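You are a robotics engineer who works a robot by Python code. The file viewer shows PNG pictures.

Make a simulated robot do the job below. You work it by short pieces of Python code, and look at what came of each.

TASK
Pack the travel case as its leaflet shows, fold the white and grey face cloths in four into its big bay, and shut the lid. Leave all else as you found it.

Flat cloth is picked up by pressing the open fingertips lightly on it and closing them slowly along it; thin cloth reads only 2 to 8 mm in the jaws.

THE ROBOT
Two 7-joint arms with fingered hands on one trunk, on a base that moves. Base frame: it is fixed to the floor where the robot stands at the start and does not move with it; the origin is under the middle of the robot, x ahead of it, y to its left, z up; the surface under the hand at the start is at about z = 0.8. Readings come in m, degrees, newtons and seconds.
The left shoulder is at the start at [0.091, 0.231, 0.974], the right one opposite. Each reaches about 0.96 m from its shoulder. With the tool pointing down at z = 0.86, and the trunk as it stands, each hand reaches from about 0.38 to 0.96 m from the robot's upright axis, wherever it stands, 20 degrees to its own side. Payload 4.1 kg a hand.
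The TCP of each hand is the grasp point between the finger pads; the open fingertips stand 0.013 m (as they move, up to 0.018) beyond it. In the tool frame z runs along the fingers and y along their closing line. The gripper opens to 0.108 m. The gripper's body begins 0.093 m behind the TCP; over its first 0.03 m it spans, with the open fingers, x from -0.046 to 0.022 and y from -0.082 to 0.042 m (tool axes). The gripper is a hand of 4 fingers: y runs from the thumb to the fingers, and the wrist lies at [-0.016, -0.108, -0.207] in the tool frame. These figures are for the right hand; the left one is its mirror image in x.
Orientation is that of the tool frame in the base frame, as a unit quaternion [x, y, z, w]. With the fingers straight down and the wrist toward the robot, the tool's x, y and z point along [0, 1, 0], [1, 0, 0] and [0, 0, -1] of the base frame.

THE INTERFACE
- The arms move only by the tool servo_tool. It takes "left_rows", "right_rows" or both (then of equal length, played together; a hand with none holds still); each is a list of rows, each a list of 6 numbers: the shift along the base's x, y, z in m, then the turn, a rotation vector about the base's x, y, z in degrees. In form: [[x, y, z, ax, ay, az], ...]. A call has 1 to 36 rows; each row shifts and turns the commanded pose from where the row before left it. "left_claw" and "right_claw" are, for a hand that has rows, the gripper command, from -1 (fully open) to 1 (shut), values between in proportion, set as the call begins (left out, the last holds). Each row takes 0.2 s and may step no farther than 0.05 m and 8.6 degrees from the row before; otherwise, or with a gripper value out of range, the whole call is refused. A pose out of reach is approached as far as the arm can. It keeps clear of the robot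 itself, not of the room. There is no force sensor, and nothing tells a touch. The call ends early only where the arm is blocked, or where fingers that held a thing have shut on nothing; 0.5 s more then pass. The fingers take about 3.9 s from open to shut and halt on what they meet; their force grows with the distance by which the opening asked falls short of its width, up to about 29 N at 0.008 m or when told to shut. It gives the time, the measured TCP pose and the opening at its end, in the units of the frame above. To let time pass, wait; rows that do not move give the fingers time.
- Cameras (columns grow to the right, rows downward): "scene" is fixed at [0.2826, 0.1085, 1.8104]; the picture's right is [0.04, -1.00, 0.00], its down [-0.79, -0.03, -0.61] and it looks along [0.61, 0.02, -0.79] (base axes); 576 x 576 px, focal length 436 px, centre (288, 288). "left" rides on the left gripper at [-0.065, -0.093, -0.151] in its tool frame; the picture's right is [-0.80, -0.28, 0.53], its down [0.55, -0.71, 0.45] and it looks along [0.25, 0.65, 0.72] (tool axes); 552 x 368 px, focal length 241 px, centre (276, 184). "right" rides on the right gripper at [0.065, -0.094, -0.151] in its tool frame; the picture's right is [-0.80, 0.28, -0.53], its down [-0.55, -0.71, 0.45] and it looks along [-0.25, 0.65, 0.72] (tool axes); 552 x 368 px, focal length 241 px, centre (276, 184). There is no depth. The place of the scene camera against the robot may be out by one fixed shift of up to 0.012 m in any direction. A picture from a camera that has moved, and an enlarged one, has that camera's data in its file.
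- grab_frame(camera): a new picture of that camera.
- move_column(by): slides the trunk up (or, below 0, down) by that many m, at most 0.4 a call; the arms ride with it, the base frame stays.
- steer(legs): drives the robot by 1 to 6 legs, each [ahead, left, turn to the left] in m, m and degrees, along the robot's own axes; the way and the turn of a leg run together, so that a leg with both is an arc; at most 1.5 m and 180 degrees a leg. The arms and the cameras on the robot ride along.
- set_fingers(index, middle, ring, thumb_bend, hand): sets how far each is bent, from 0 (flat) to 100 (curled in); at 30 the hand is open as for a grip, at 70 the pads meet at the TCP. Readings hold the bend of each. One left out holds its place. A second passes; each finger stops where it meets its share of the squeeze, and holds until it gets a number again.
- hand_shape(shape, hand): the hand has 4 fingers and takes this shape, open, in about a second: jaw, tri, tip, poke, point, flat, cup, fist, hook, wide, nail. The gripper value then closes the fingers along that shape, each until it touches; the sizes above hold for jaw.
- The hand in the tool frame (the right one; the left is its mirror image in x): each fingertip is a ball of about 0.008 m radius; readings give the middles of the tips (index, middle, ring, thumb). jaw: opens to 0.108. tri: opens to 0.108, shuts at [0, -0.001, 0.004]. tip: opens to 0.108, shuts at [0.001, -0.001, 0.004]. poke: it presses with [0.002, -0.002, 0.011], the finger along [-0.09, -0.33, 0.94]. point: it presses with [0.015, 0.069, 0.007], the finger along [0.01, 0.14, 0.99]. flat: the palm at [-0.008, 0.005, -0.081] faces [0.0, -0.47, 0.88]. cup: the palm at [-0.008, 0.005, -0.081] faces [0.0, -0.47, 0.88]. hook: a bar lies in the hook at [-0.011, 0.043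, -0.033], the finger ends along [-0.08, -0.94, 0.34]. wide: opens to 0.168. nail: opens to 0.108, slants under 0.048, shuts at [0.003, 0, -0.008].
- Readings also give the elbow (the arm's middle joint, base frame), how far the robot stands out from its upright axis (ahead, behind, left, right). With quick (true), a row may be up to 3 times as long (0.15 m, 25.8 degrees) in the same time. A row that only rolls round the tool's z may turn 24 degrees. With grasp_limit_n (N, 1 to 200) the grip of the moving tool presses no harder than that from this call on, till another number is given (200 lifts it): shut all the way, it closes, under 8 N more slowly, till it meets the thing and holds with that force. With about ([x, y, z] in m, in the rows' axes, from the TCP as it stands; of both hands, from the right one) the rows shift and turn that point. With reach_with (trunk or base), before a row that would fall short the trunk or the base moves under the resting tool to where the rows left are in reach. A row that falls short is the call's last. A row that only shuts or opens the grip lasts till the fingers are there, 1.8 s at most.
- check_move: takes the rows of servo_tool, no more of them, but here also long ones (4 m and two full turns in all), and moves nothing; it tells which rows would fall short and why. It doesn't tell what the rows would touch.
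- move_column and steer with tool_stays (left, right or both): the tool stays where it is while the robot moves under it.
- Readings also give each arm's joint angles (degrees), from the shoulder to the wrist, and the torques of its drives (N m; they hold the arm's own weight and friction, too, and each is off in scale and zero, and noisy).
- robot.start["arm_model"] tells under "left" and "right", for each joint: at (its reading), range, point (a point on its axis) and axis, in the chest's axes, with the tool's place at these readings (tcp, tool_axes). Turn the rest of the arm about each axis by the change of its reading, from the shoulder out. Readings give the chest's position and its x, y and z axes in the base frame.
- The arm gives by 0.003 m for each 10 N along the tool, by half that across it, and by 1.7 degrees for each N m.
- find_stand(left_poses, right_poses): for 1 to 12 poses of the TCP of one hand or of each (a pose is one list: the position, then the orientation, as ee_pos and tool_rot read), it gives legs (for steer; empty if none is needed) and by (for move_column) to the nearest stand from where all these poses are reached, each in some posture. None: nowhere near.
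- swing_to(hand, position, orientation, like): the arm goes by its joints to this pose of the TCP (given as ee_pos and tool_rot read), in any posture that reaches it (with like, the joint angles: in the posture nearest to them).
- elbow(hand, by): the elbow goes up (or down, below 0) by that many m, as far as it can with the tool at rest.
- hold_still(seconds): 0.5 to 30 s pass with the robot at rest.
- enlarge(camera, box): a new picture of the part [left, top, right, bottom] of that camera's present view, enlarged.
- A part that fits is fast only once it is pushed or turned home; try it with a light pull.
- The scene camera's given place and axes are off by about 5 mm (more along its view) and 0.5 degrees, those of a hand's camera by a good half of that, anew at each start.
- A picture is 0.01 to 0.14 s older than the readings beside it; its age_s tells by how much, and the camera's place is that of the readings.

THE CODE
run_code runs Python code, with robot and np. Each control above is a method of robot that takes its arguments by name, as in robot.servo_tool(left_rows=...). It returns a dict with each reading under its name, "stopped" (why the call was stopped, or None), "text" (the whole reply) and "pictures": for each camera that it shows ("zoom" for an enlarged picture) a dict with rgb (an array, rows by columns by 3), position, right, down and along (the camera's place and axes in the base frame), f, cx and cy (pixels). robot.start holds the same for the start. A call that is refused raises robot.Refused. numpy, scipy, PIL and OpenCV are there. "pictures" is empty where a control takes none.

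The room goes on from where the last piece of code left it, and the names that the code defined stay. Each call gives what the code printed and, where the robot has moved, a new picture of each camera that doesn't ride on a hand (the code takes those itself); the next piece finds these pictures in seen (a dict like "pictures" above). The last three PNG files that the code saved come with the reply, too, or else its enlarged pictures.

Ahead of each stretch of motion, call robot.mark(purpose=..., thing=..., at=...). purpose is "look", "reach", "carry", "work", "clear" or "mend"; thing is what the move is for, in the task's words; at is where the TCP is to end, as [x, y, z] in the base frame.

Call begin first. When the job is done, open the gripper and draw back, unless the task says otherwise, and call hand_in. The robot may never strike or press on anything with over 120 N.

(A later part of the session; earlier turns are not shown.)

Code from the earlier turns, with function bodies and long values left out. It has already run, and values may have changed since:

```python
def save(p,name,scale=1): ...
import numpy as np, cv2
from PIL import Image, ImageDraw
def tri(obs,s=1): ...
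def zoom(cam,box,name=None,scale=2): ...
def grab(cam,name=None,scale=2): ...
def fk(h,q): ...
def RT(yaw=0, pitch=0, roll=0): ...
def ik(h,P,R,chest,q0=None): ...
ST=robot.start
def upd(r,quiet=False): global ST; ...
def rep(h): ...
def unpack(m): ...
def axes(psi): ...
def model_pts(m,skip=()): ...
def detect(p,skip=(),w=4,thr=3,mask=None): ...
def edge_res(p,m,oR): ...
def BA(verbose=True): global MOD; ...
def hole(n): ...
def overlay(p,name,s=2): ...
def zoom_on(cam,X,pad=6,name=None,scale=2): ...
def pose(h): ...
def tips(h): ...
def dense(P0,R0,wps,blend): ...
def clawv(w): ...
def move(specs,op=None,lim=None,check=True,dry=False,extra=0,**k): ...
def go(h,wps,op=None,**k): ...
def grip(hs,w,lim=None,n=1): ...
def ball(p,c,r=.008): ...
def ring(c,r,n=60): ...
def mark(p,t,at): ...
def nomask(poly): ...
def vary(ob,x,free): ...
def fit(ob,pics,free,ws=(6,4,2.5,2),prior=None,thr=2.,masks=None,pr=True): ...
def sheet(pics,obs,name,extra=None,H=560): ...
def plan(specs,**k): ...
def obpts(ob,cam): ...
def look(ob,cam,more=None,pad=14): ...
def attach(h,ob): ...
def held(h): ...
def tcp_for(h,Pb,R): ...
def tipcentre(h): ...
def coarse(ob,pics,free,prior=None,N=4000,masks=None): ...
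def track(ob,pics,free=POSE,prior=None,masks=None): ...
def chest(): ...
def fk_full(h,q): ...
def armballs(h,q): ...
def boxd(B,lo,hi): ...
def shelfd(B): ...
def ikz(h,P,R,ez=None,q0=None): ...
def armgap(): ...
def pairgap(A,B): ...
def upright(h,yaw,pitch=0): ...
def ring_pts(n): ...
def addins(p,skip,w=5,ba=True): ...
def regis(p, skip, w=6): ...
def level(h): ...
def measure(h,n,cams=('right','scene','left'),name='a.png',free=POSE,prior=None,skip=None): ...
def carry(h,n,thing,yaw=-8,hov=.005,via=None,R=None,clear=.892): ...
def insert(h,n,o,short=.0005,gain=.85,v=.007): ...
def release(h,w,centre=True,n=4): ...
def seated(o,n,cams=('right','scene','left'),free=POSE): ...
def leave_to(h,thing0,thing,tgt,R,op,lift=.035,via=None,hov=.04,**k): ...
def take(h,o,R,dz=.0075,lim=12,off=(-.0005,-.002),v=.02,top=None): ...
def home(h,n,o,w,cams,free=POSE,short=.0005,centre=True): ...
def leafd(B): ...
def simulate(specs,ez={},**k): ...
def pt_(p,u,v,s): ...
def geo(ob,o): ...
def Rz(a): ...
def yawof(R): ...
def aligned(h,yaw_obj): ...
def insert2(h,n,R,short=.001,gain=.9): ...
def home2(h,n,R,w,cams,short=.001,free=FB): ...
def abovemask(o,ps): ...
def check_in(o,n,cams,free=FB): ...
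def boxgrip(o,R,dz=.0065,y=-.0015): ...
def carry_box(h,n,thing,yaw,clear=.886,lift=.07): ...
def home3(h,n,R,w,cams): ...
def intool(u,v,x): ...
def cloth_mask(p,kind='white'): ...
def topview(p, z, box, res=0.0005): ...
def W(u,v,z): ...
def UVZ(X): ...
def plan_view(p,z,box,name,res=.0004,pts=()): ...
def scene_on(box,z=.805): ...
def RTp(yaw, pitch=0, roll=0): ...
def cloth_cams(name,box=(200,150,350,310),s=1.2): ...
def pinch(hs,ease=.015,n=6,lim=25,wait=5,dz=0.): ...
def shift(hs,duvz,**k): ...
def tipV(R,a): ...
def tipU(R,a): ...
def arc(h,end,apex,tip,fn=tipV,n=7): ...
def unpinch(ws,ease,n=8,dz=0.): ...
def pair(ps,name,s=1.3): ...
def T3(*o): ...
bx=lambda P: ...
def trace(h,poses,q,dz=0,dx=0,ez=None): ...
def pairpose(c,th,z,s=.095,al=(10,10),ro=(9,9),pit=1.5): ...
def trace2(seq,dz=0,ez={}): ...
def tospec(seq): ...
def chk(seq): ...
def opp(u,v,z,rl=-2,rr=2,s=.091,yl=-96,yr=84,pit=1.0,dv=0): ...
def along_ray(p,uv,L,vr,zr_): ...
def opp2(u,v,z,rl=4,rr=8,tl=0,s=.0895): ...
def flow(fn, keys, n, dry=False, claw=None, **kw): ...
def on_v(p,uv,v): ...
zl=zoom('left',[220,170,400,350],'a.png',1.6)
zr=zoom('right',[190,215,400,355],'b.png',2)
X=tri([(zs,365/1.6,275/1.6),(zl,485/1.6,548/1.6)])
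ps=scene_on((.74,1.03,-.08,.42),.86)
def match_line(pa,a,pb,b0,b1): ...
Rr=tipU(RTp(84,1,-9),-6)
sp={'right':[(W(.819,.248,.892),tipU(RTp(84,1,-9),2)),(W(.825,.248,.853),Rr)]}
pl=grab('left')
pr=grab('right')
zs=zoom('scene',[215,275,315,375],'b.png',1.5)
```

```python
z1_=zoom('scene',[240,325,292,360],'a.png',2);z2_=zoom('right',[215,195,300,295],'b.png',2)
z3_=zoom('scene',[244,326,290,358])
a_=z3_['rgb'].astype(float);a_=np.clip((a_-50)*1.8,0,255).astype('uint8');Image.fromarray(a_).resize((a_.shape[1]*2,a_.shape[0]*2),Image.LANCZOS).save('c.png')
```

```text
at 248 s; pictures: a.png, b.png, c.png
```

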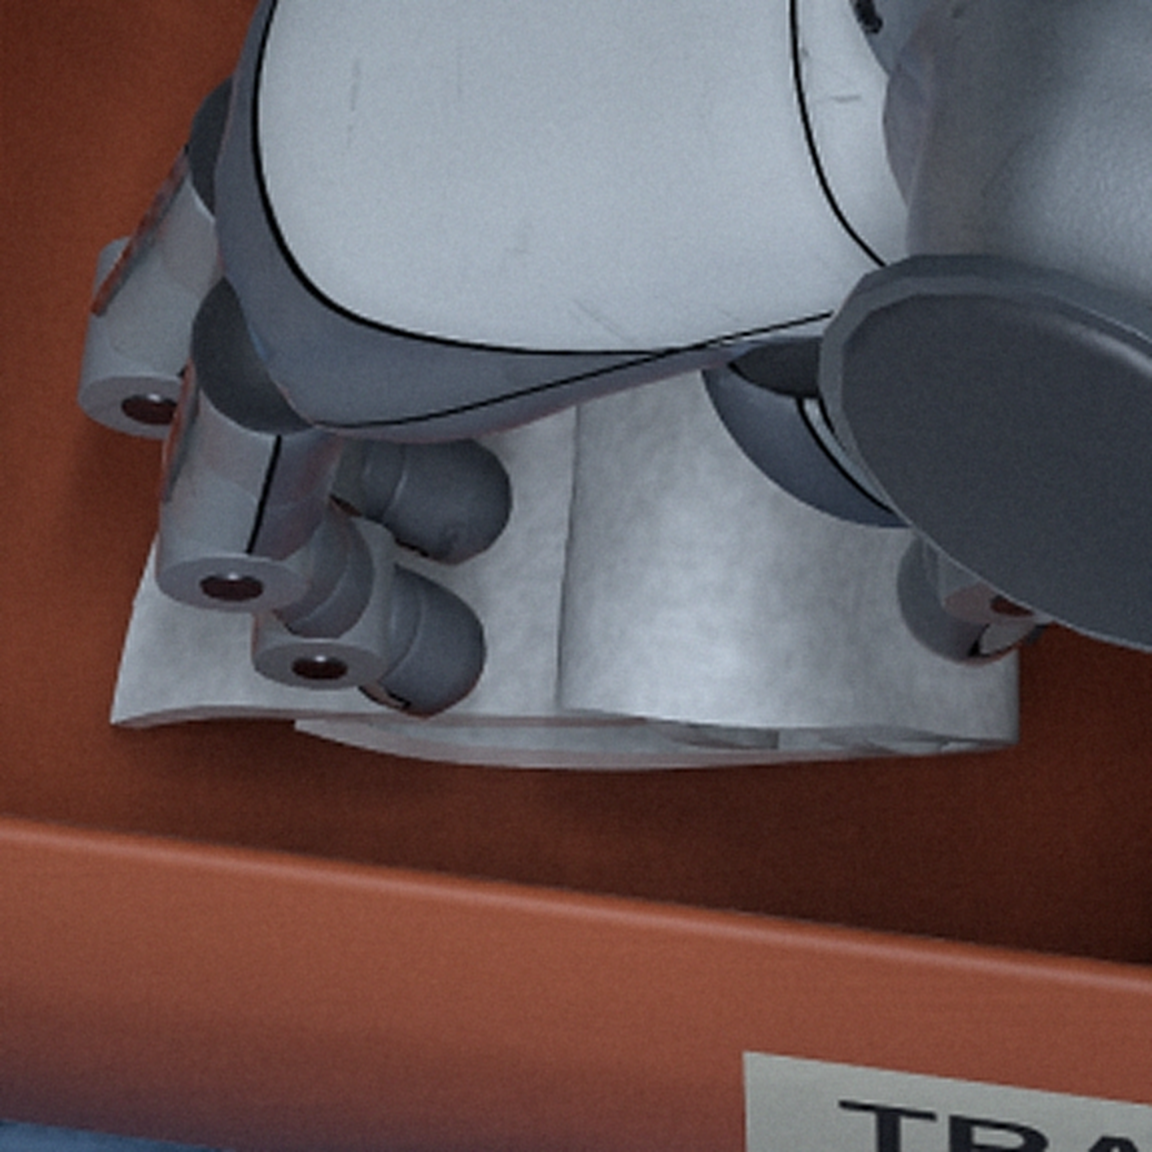

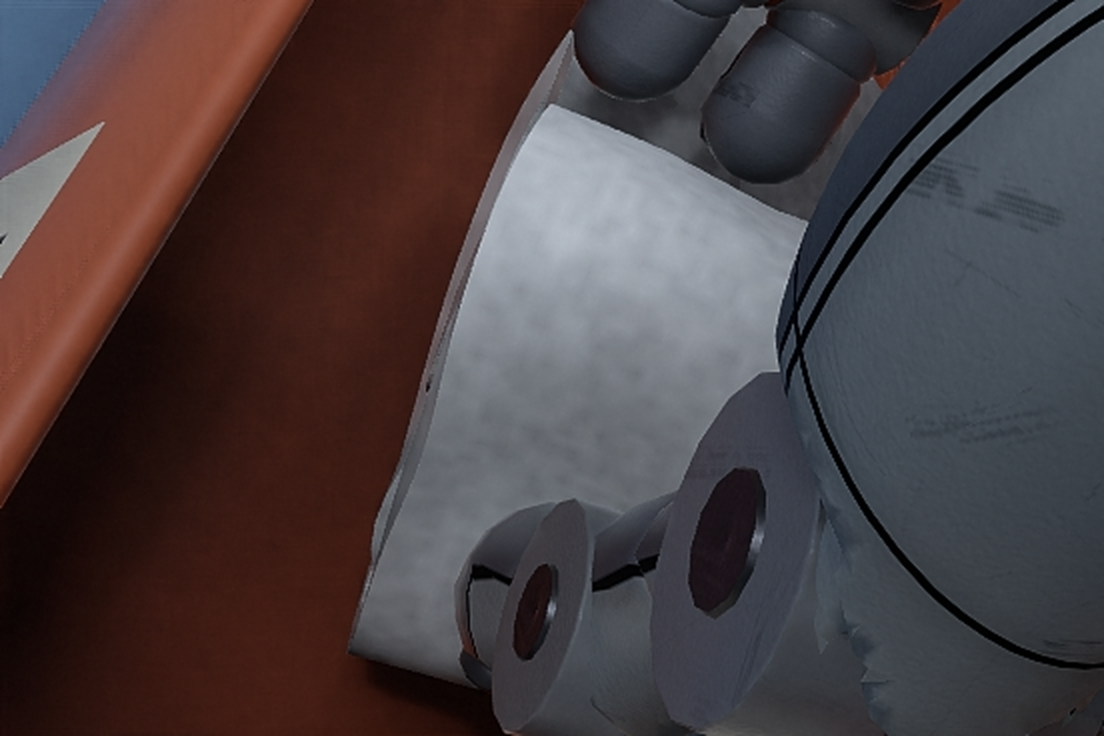

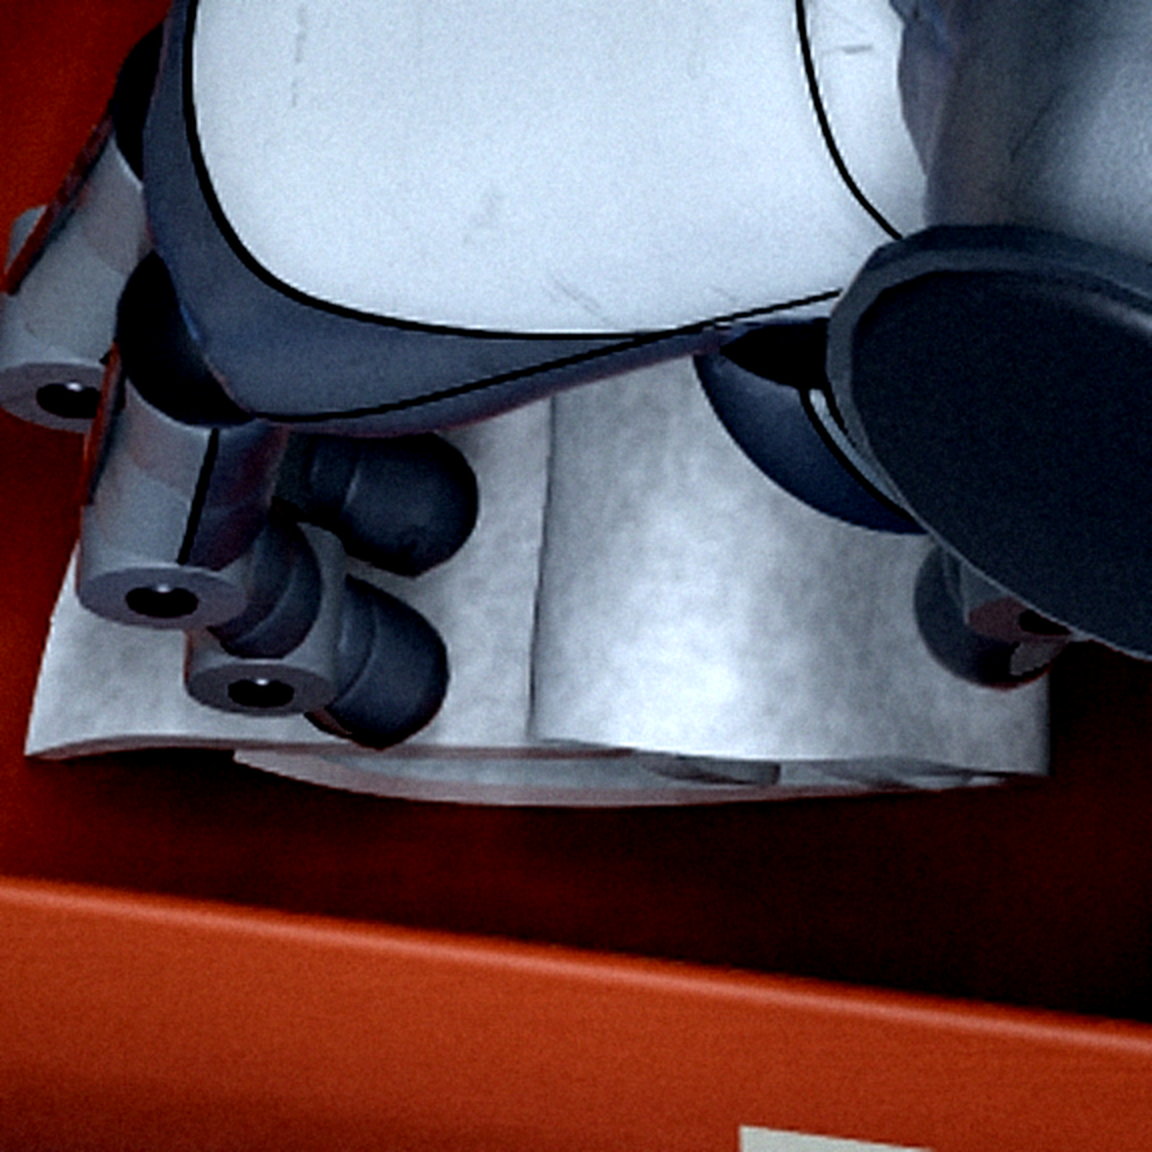

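```python
shift(['right'],(.002,0,-.009),v=.01)
pinch(['left','right'],ease={'left':.0,'right':.004},n=6,lim=15,wait=5)
pl=grab('left');pr=grab('right');zs=zoom('scene',[225,300,305,370],'b.png',1.5)
pair([pl,pr],'a.png',1.4);ca,cb=cloth_cams('c.png',(190,170,360,340))
```

```text
right t 248.5 [0.8478 0.1612 0.8441] rv [-11.1  -2.2  84.5] w 0.0449 tri bend [53.0, 53.0, 95.0, 54.0] q [88.7, 14.4, -78.9, 64.4, 93.7, -50.9, -22.4] el [0.598, -0.188, 1.104]
   err mm [-0.1 -0.2  0.2]
left t 253.4 [0.9277 0.1443 0.9051] rv [ 12.5   3.8 -96.3] w 0.0136 tri bend [66.0, 66.0, 100.0, 66.0] q [86.2, 31.9, -65.4, 45.8, 108.0, -80.7, -68.5] el [0.596, 0.301, 1.129]
   uvz [0.9079 0.2392 0.9051] [[-0.0094, 0.0145, 0.003], [0.0083, 0.0132, 0.004], [0.0274, -0.0045, -0.0711], [-0.0006, -0.0119, 0.002]]
right t 253.4 [0.8483 0.1654 0.8439] rv [-11.1  -2.2  84.6] w 0.0 tri bend [68.0, 70.0, 100.0, 70.0] q [88.8, 13.6, -78.7, 63.2, 93.8, -51.1, -22.9] el [0.597, -0.183, 1.103]
   uvz [0.8267 0.252  0.8439] [[0.0092, 0.0049, 0.0054], [-0.01, 0.0062, 0.0052], [-0.0268, -0.0049, -0.0712], [0.0002, -0.016, 0.0056]]
at 253 s; pictures: scene, b.png, a.png, c.png
```

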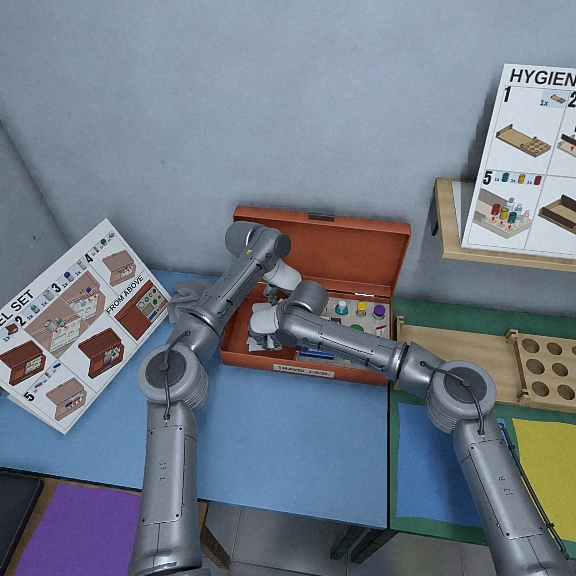

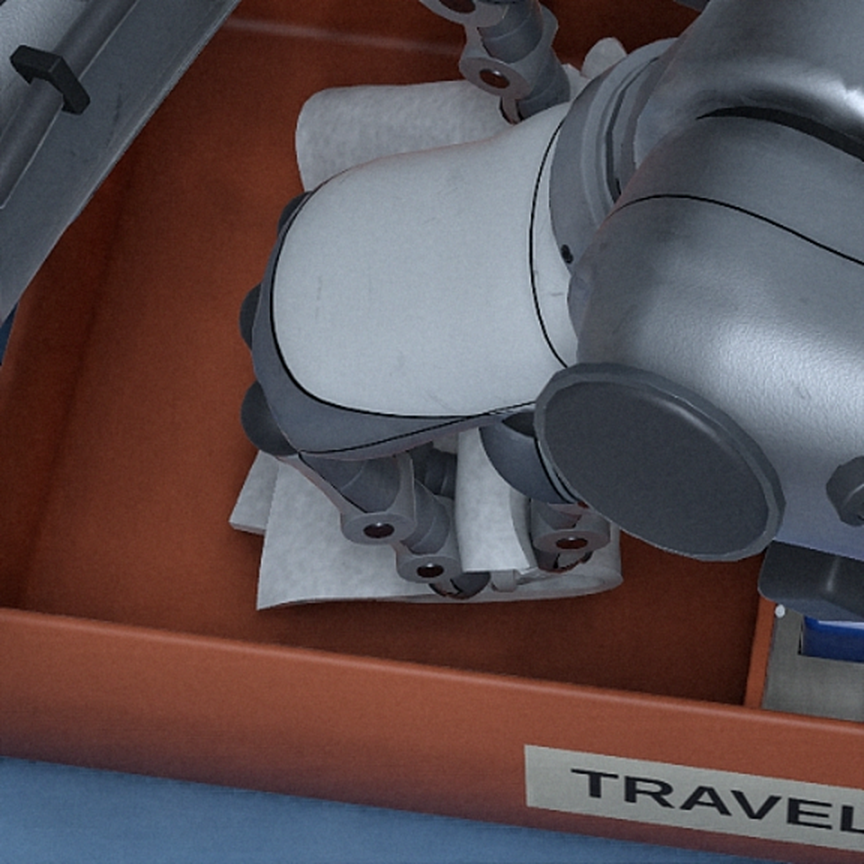

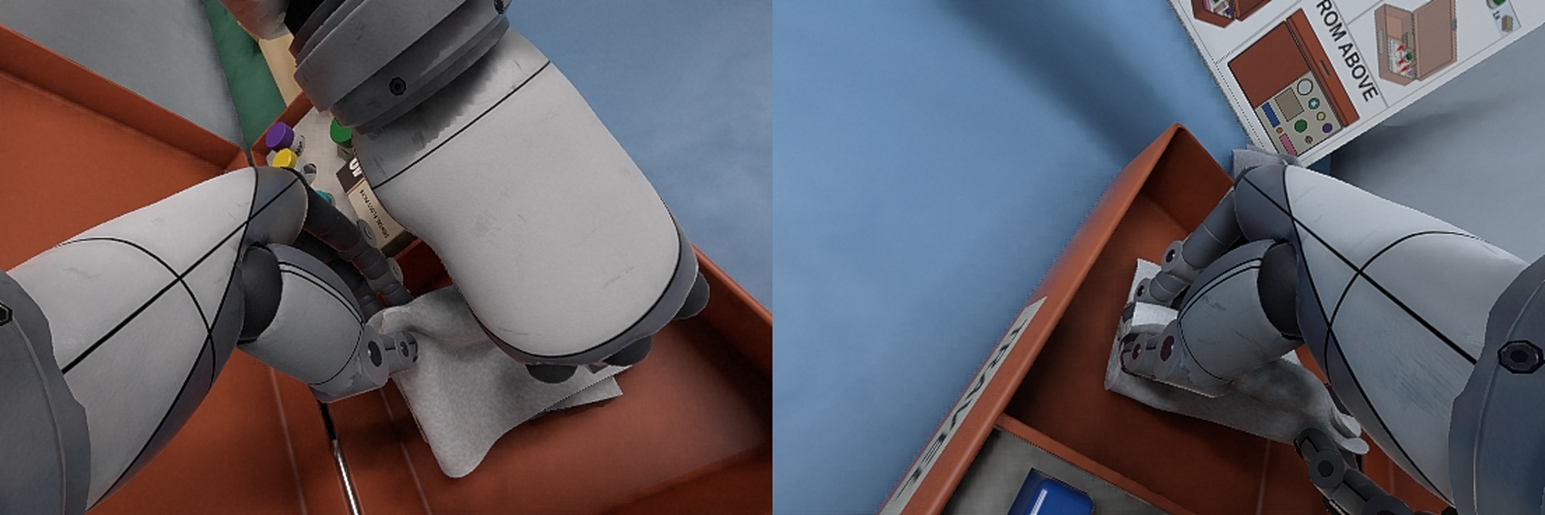

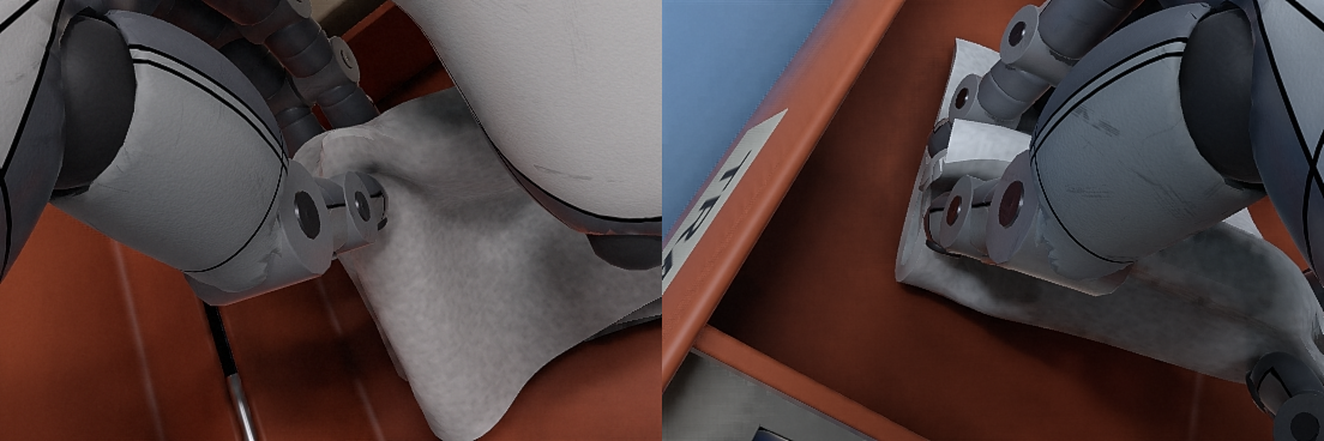

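```python
PC={'left':np.array([0,.001,.003]),'right':np.array([0,-.005,.005])}
mark('mend','white face cloth: lay it again',W(.872,.34,.94))
flow(opp2,[(.868,.243,.903,5,9,12,.094),(.868,.26,.935,7,11,18,.095),(.868,.31,.95,9,13,26,.096),(.868,.35,.945,10,14,30,.096)],12)
pl=grab('left');pr=grab('right');ps=scene_on((.75,1.0,.17,.45),.86)
pair([pl,pr],'a.png',1.4);save(ps,'b.png',1.5);ca,cb=cloth_cams('c.png',(150,150,400,368))
```

```text
stopped None
left t 256.3 [0.9459 0.2528 0.9492] rv [ 31.5  13.5 -95.8] w 0.0095 tri bend [69.0, 67.0, 100.0, 67.0] q [90.1, 38.3, -72.6, 50.3, 98.1, -83.9, -70.7] el [0.586, 0.333, 1.161]
    uvz [0.9148 0.349  0.9492] [[-0.0092, 0.0107, 0.003], [0.0089, 0.0106, 0.0038], [0.0274, -0.0045, -0.0711], [-0.0007, -0.0134, 0.003]]
right t 256.3 [0.8517 0.2654 0.9518] rv [ 11.5 -34.5  77.8] w 0.0 tri bend [67.0, 69.0, 100.0, 70.0] q [83.8, 16.8, -70.6, 73.8, 84.1, -21.0, -13.5] el [0.598, -0.214, 1.078]
    uvz [0.8198 0.3518 0.9518] [[0.0089, 0.0061, 0.0045], [-0.01, 0.007, 0.0061], [-0.0268, -0.0049, -0.0712], [0.0012, -0.0151, 0.0048]]
at 257 s; pictures: scene, a.png, b.png, c.png
```

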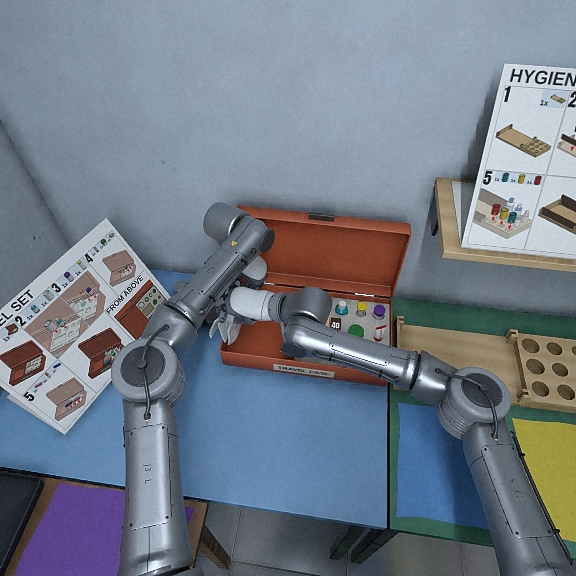

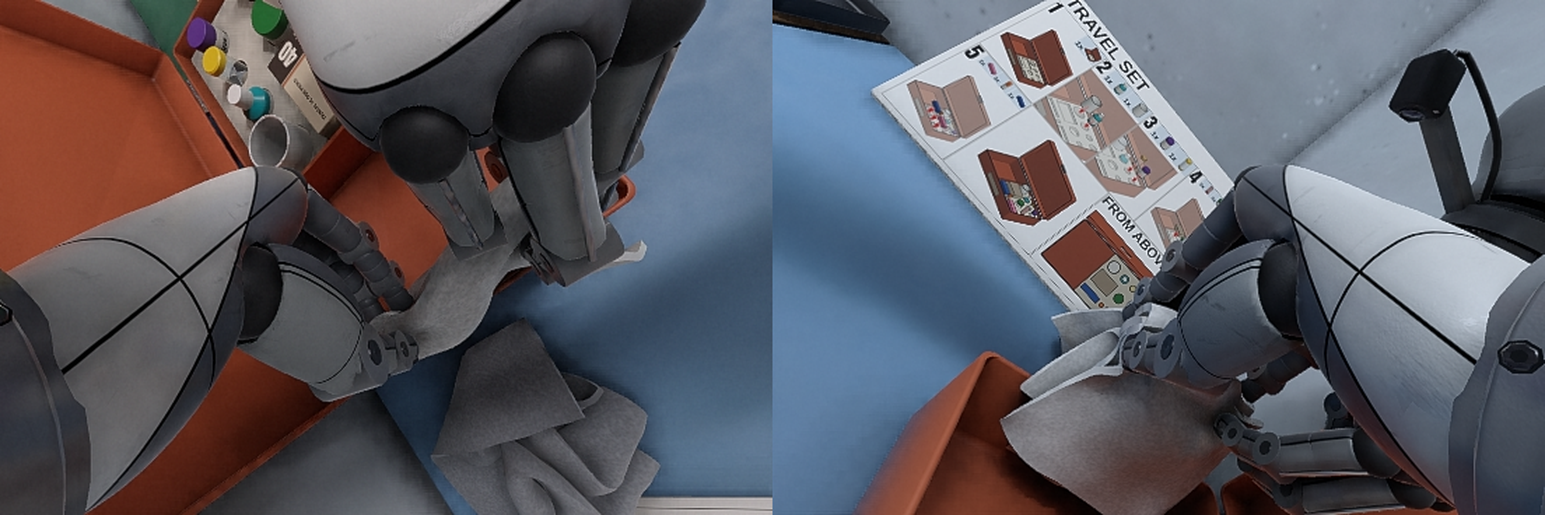

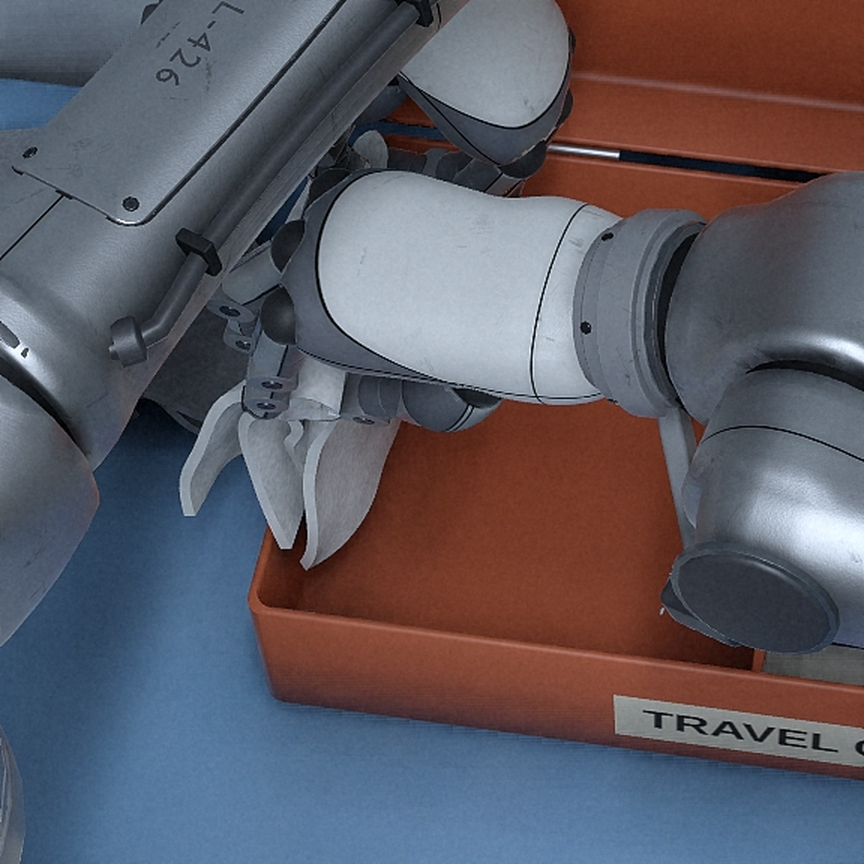

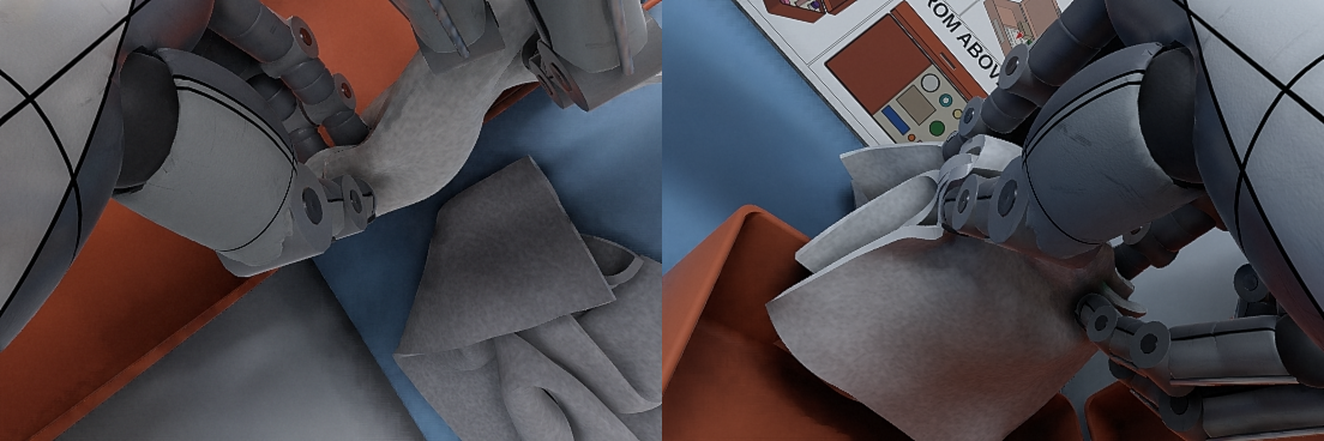

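```python
for n_,s_,r_ in[('right near',(306,568),(105,305)),('left inner near',(286,548),(135,259)),('left outer near',(189,515),(179,154))]:
    X=tri([(ps,s_[0]/1.5,s_[1]/1.5),(cb,r_[0]/1.2,r_[1]/1.2)]);print(n_,X[1],UVZ(X[0]))
gl4=zoom('left',[290,215,490,368],'a.png',2)
zr=zoom('right',[150,195,360,368],'b.png',2)
```

```text
right near [0.1, 0.1] [0.8084 0.3553 0.8411]
left inner near [0.4, 0.4] [0.802  0.3588 0.8659]
left outer near [0.0, 0.0] [0.7914 0.3882 0.8982]
at 257 s; pictures: a.png, b.png
```

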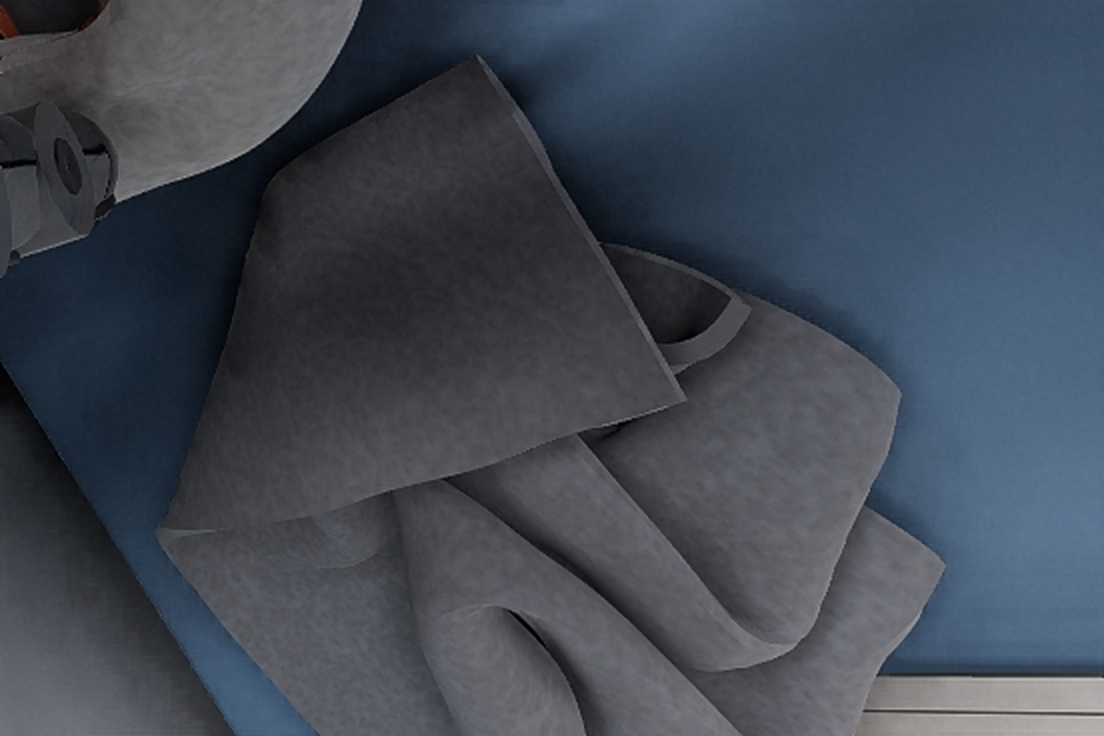

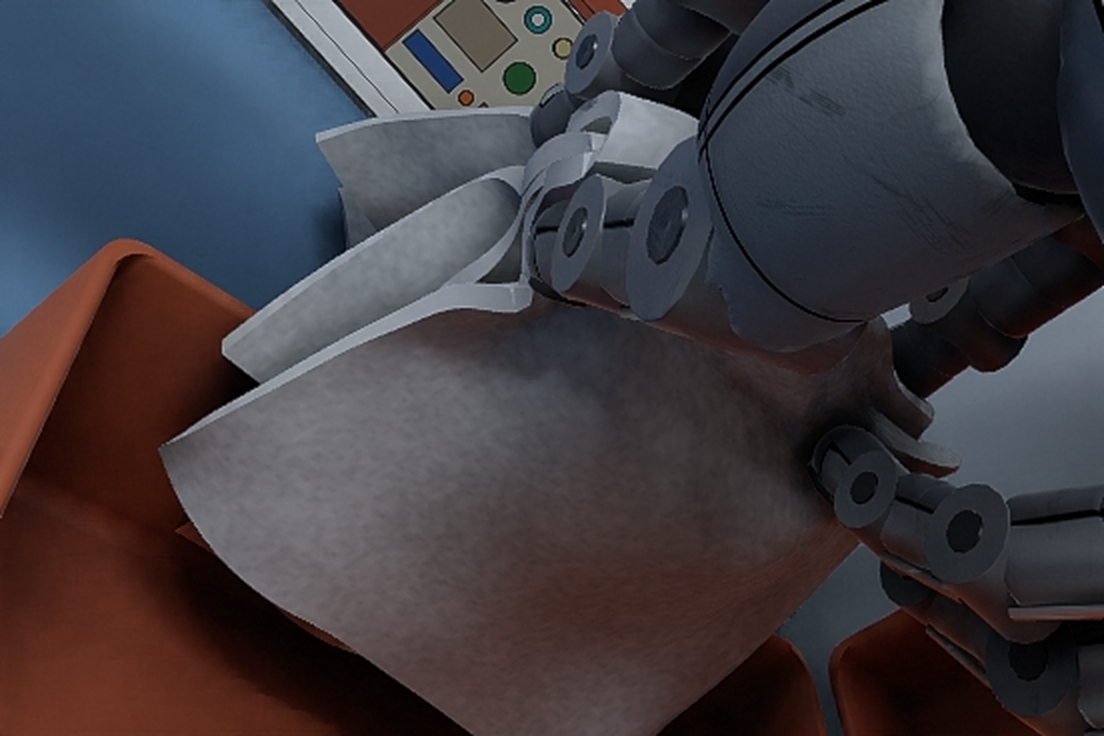

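```python
def opp3(u,v,z,rl,rr,tl,s,sk):
    d=opp2(u,v,z,rl,rr,tl,s);d['right']=(d['right'][0]+W(0,sk,0),d['right'][1]);return d
flow(opp3,[(.868,.35,.945,10,14,30,.096,0),(.869,.336,.915,9,13,28,.096,.002),(.870,.298,.875,7,11,18,.096,.004),(.871,.259,.843,5,9,2,.096,.007)],12)
pl=grab('left');pr=grab('right');ps=scene_on((.75,1.0,.17,.45),.86)
pair([pl,pr],'a.png',1.4);save(ps,'b.png',1.5);ca,cb=cloth_cams('c.png',(150,150,400,368))
```

```text
left hand would fall short: row 11 (row 11: the arm is stretched; short by 0.006 m and 2.0 degrees; no clear posture reaches the last pose from here; it does with the base 0.071 m ahead and -0.071 to the left; with reach_with the robot looks for a place from which the rows are in reach)
left fingertips at the last pose, as now bent (base frame): [[0.933, 0.154, 0.841], [0.95, 0.152, 0.842], [0.963, 0.165, 0.919], [0.944, 0.177, 0.843]]
right fingertips at the last pose, as now bent (base frame): [[0.838, 0.191, 0.842], [0.857, 0.19, 0.844], [0.86, 0.174, 0.922], [0.845, 0.169, 0.843]]
at 257 s; pictures: scene, a.png, b.png, c.png
```

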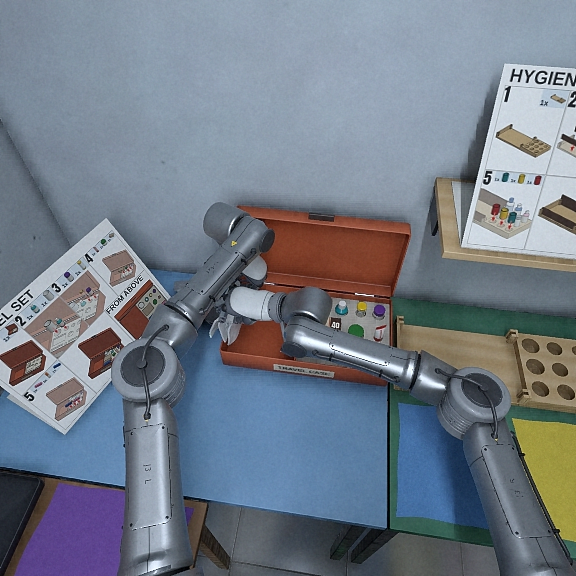

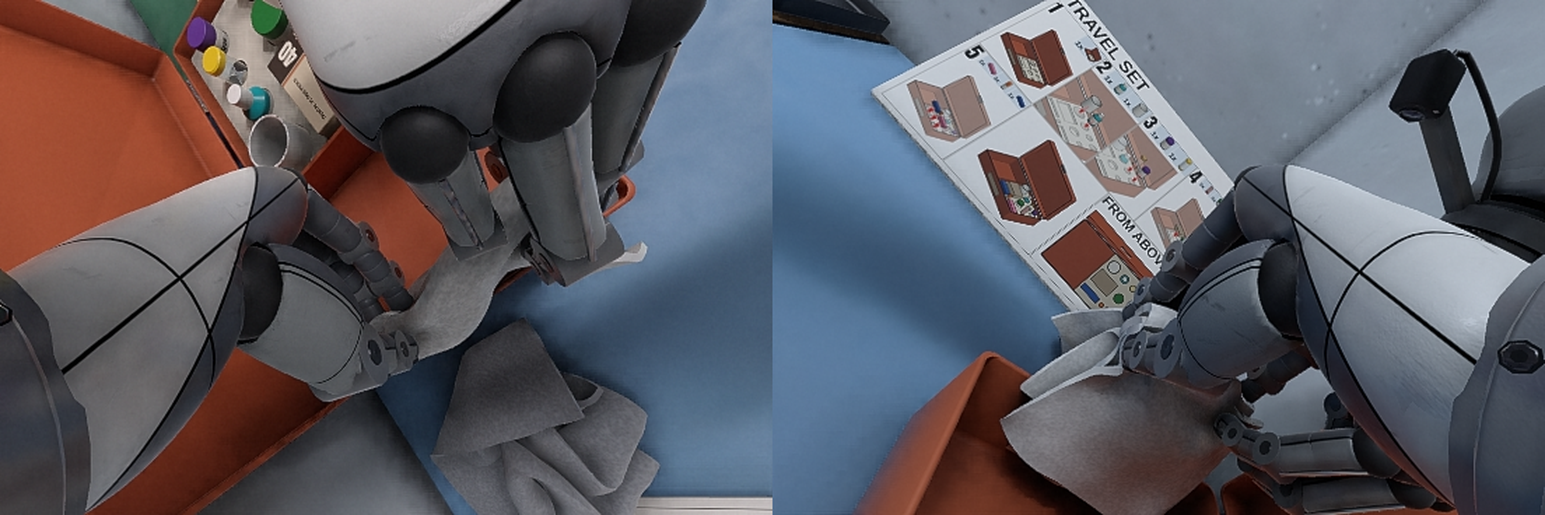

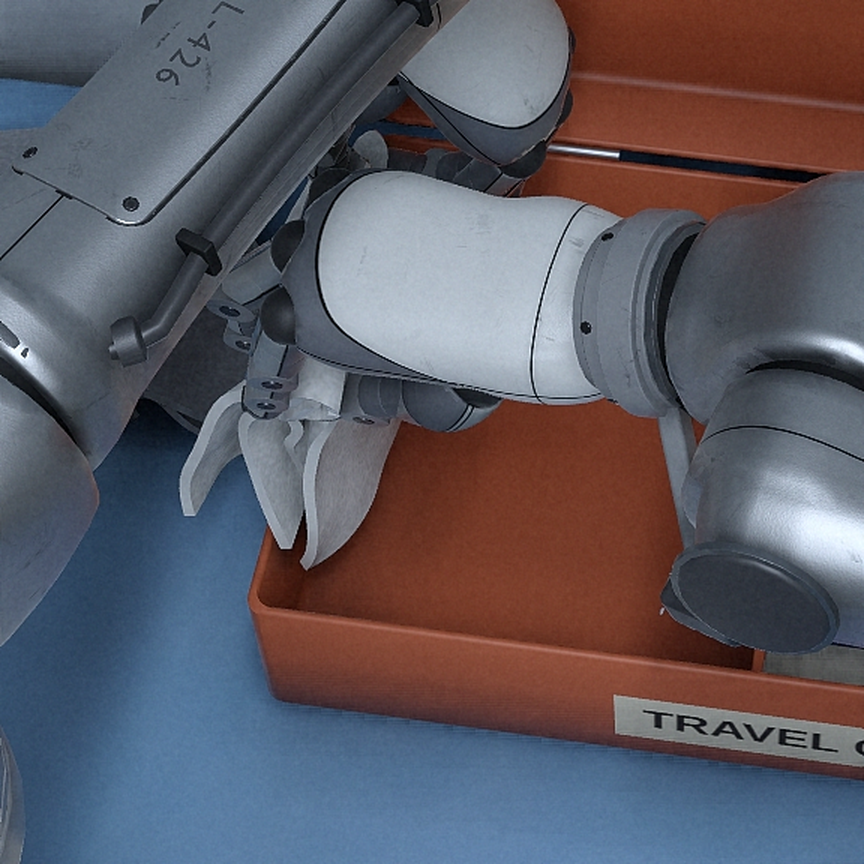

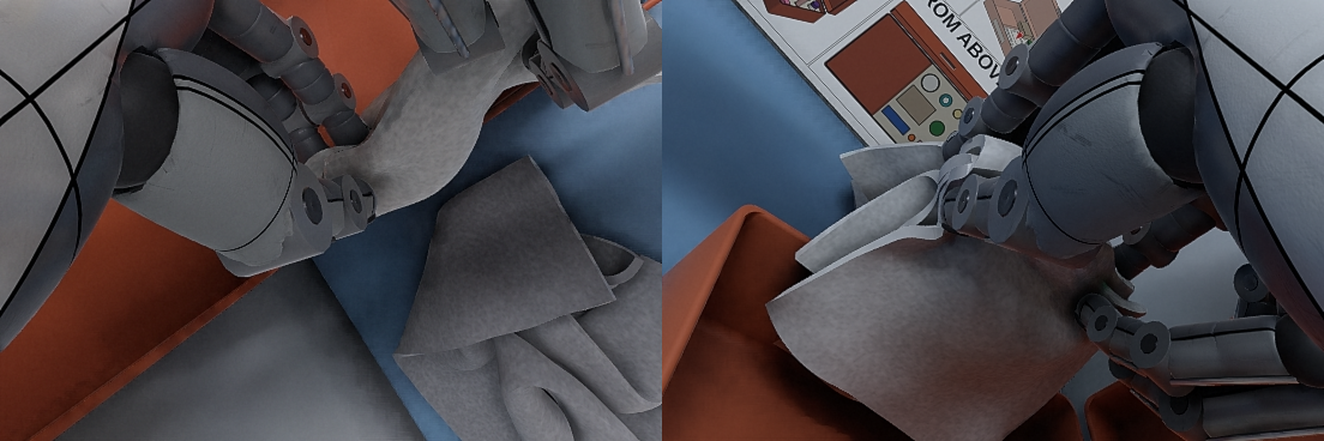

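```python
flow(opp3,[(.868,.35,.945,10,14,30,.096,0),(.868,.336,.915,10,14,28,.096,.002),(.868,.298,.875,9,13,18,.096,.004),(.868,.259,.843,9,12,3,.096,.007)],12)
pl=grab('left');pr=grab('right');ps=scene_on((.75,1.0,.17,.45),.86)
pair([pl,pr],'a.png',1.4);save(ps,'b.png',1.5);ca,cb=cloth_cams('c.png',(150,150,400,368))
```

```text
stopped None
left t 259.5 [0.9385 0.1651 0.8451] rv [  9.   -5.7 -96.3] w 0.0095 tri bend [66.0, 65.0, 100.0, 67.0] q [79.0, 33.2, -60.7, 44.1, 110.0, -74.8, -78.1] el [0.59, 0.325, 1.085]
    uvz [0.9165 0.261  0.8451] [[-0.0102, 0.0129, 0.0045], [0.009, 0.0133, 0.0046], [0.0274, -0.0045, -0.0711], [-0.0008, -0.0113, 0.0014]]
right t 259.5 [0.8424 0.1843 0.848 ] rv [ -7.  -12.2  83.3] w 0.0 tri bend [68.0, 70.0, 100.0, 70.0] q [86.6, 17.9, -80.1, 72.8, 87.3, -39.4, -15.6] el [0.599, -0.215, 1.093]
    uvz [0.8189 0.2702 0.848 ] [[0.0095, 0.005, 0.0047], [-0.0099, 0.0065, 0.0052], [-0.0268, -0.0049, -0.0712], [-0.0007, -0.0169, 0.0054]]
at 259 s; pictures: scene, a.png, b.png, c.png
```

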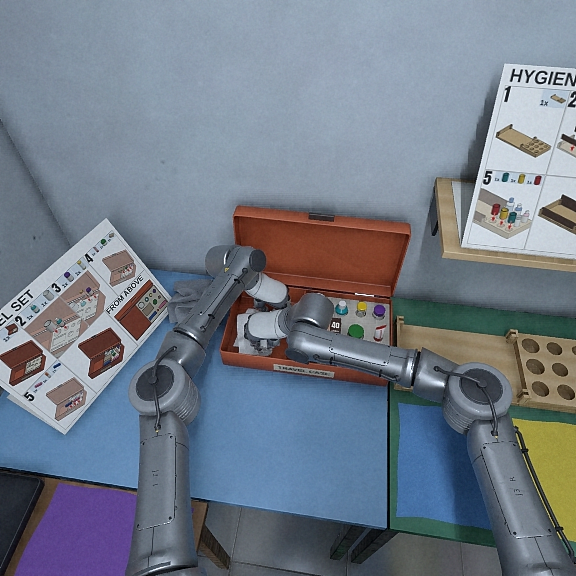

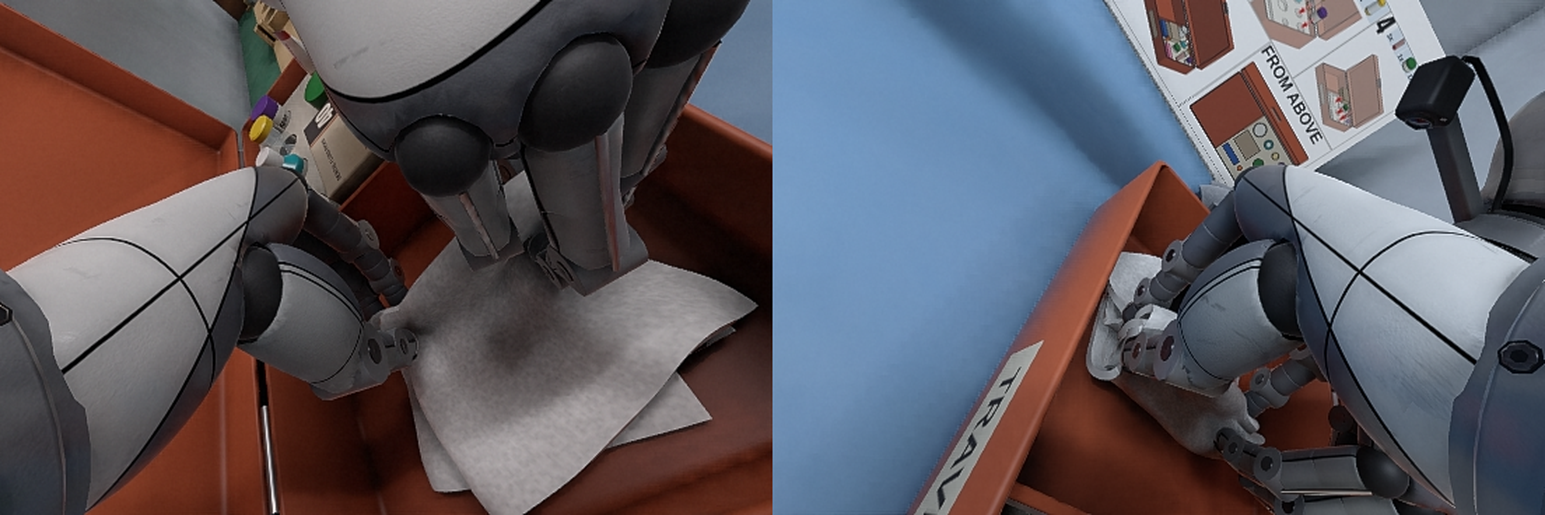

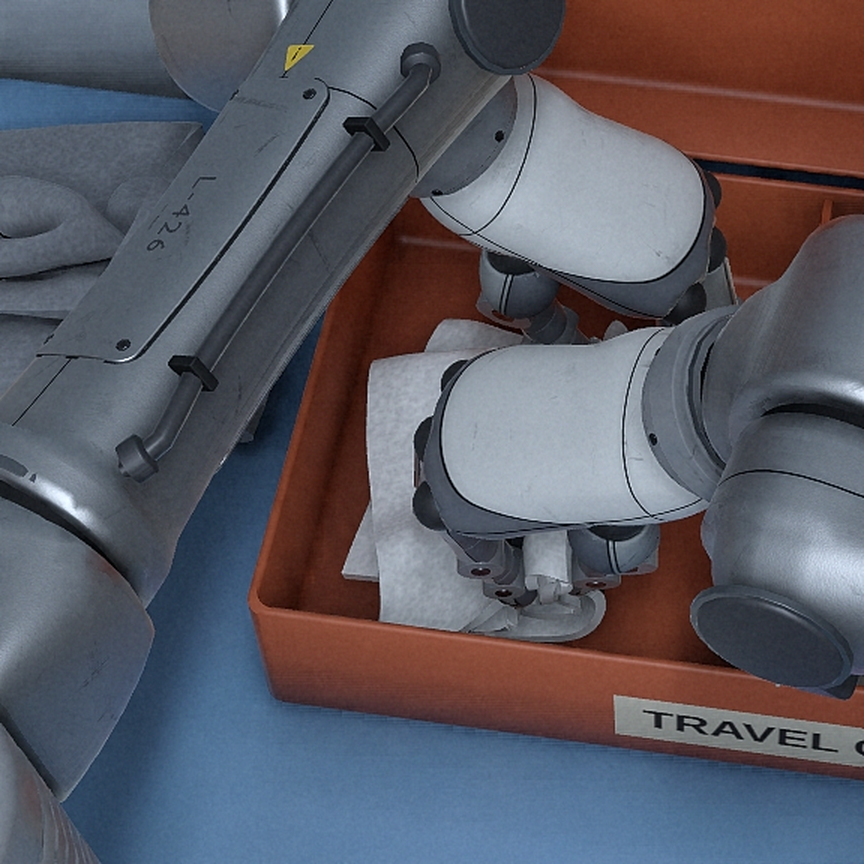

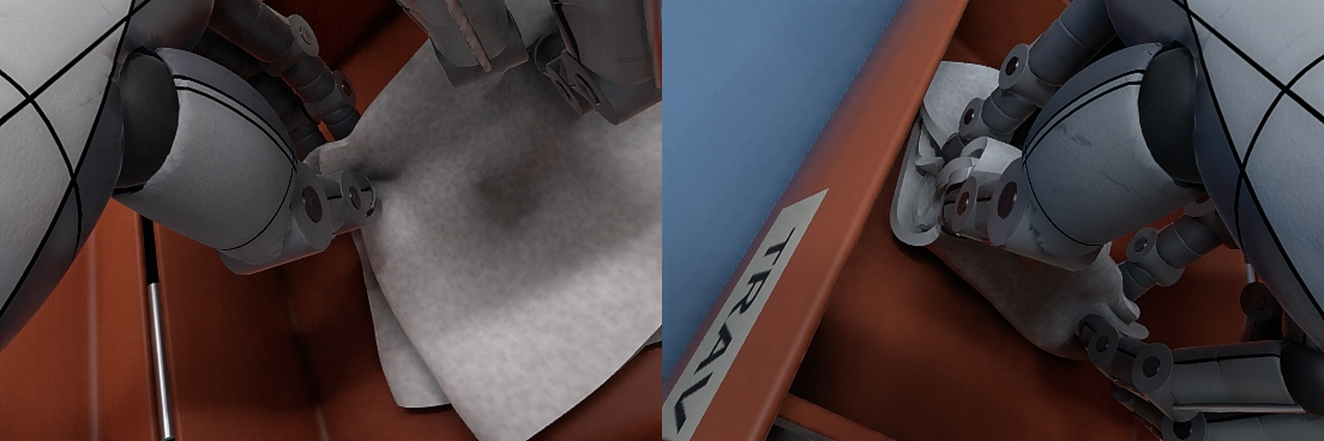

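```python
mark('clear','white face cloth',W(.868,.27,.92))
a={}
for h in('left','right'):
    dv0=-.006 if h=='right' else .004
    a[h+'_rows']=[[float(x) for x in list(W(0,dv0/8,.0005))+[0,0,0]]]*8+[[0]*6]*2;a[h+'_claw']=clawv(.048)
r=robot.servo_tool(**a);upd(r);print(r['stopped']);rep('left');rep('right')
pl=grab('left');pr=grab('right');ps=scene_on((.75,1.0,.17,.45),.86)
pair([pl,pr],'a.png',1.4);save(ps,'b.png',1.5);ca,cb=cloth_cams('c.png',(150,150,400,368))
```

```text
None
left t 262.4 [0.9393 0.1683 0.8493] rv [  9.   -5.9 -96.3] w 0.0479 tri bend [52.0, 52.0, 95.0, 52.0] q [79.2, 33.5, -60.4, 43.9, 110.0, -75.2, -78.4] el [0.589, 0.326, 1.086]
right t 262.4 [0.841  0.1798 0.8521] rv [ -7.  -12.2  83.2] w 0.049 tri bend [53.0, 52.0, 95.0, 52.0] q [86.7, 18.8, -80.1, 74.2, 86.8, -39.5, -14.8] el [0.6, -0.22, 1.096]
at 263 s; pictures: scene, a.png, b.png, c.png
```

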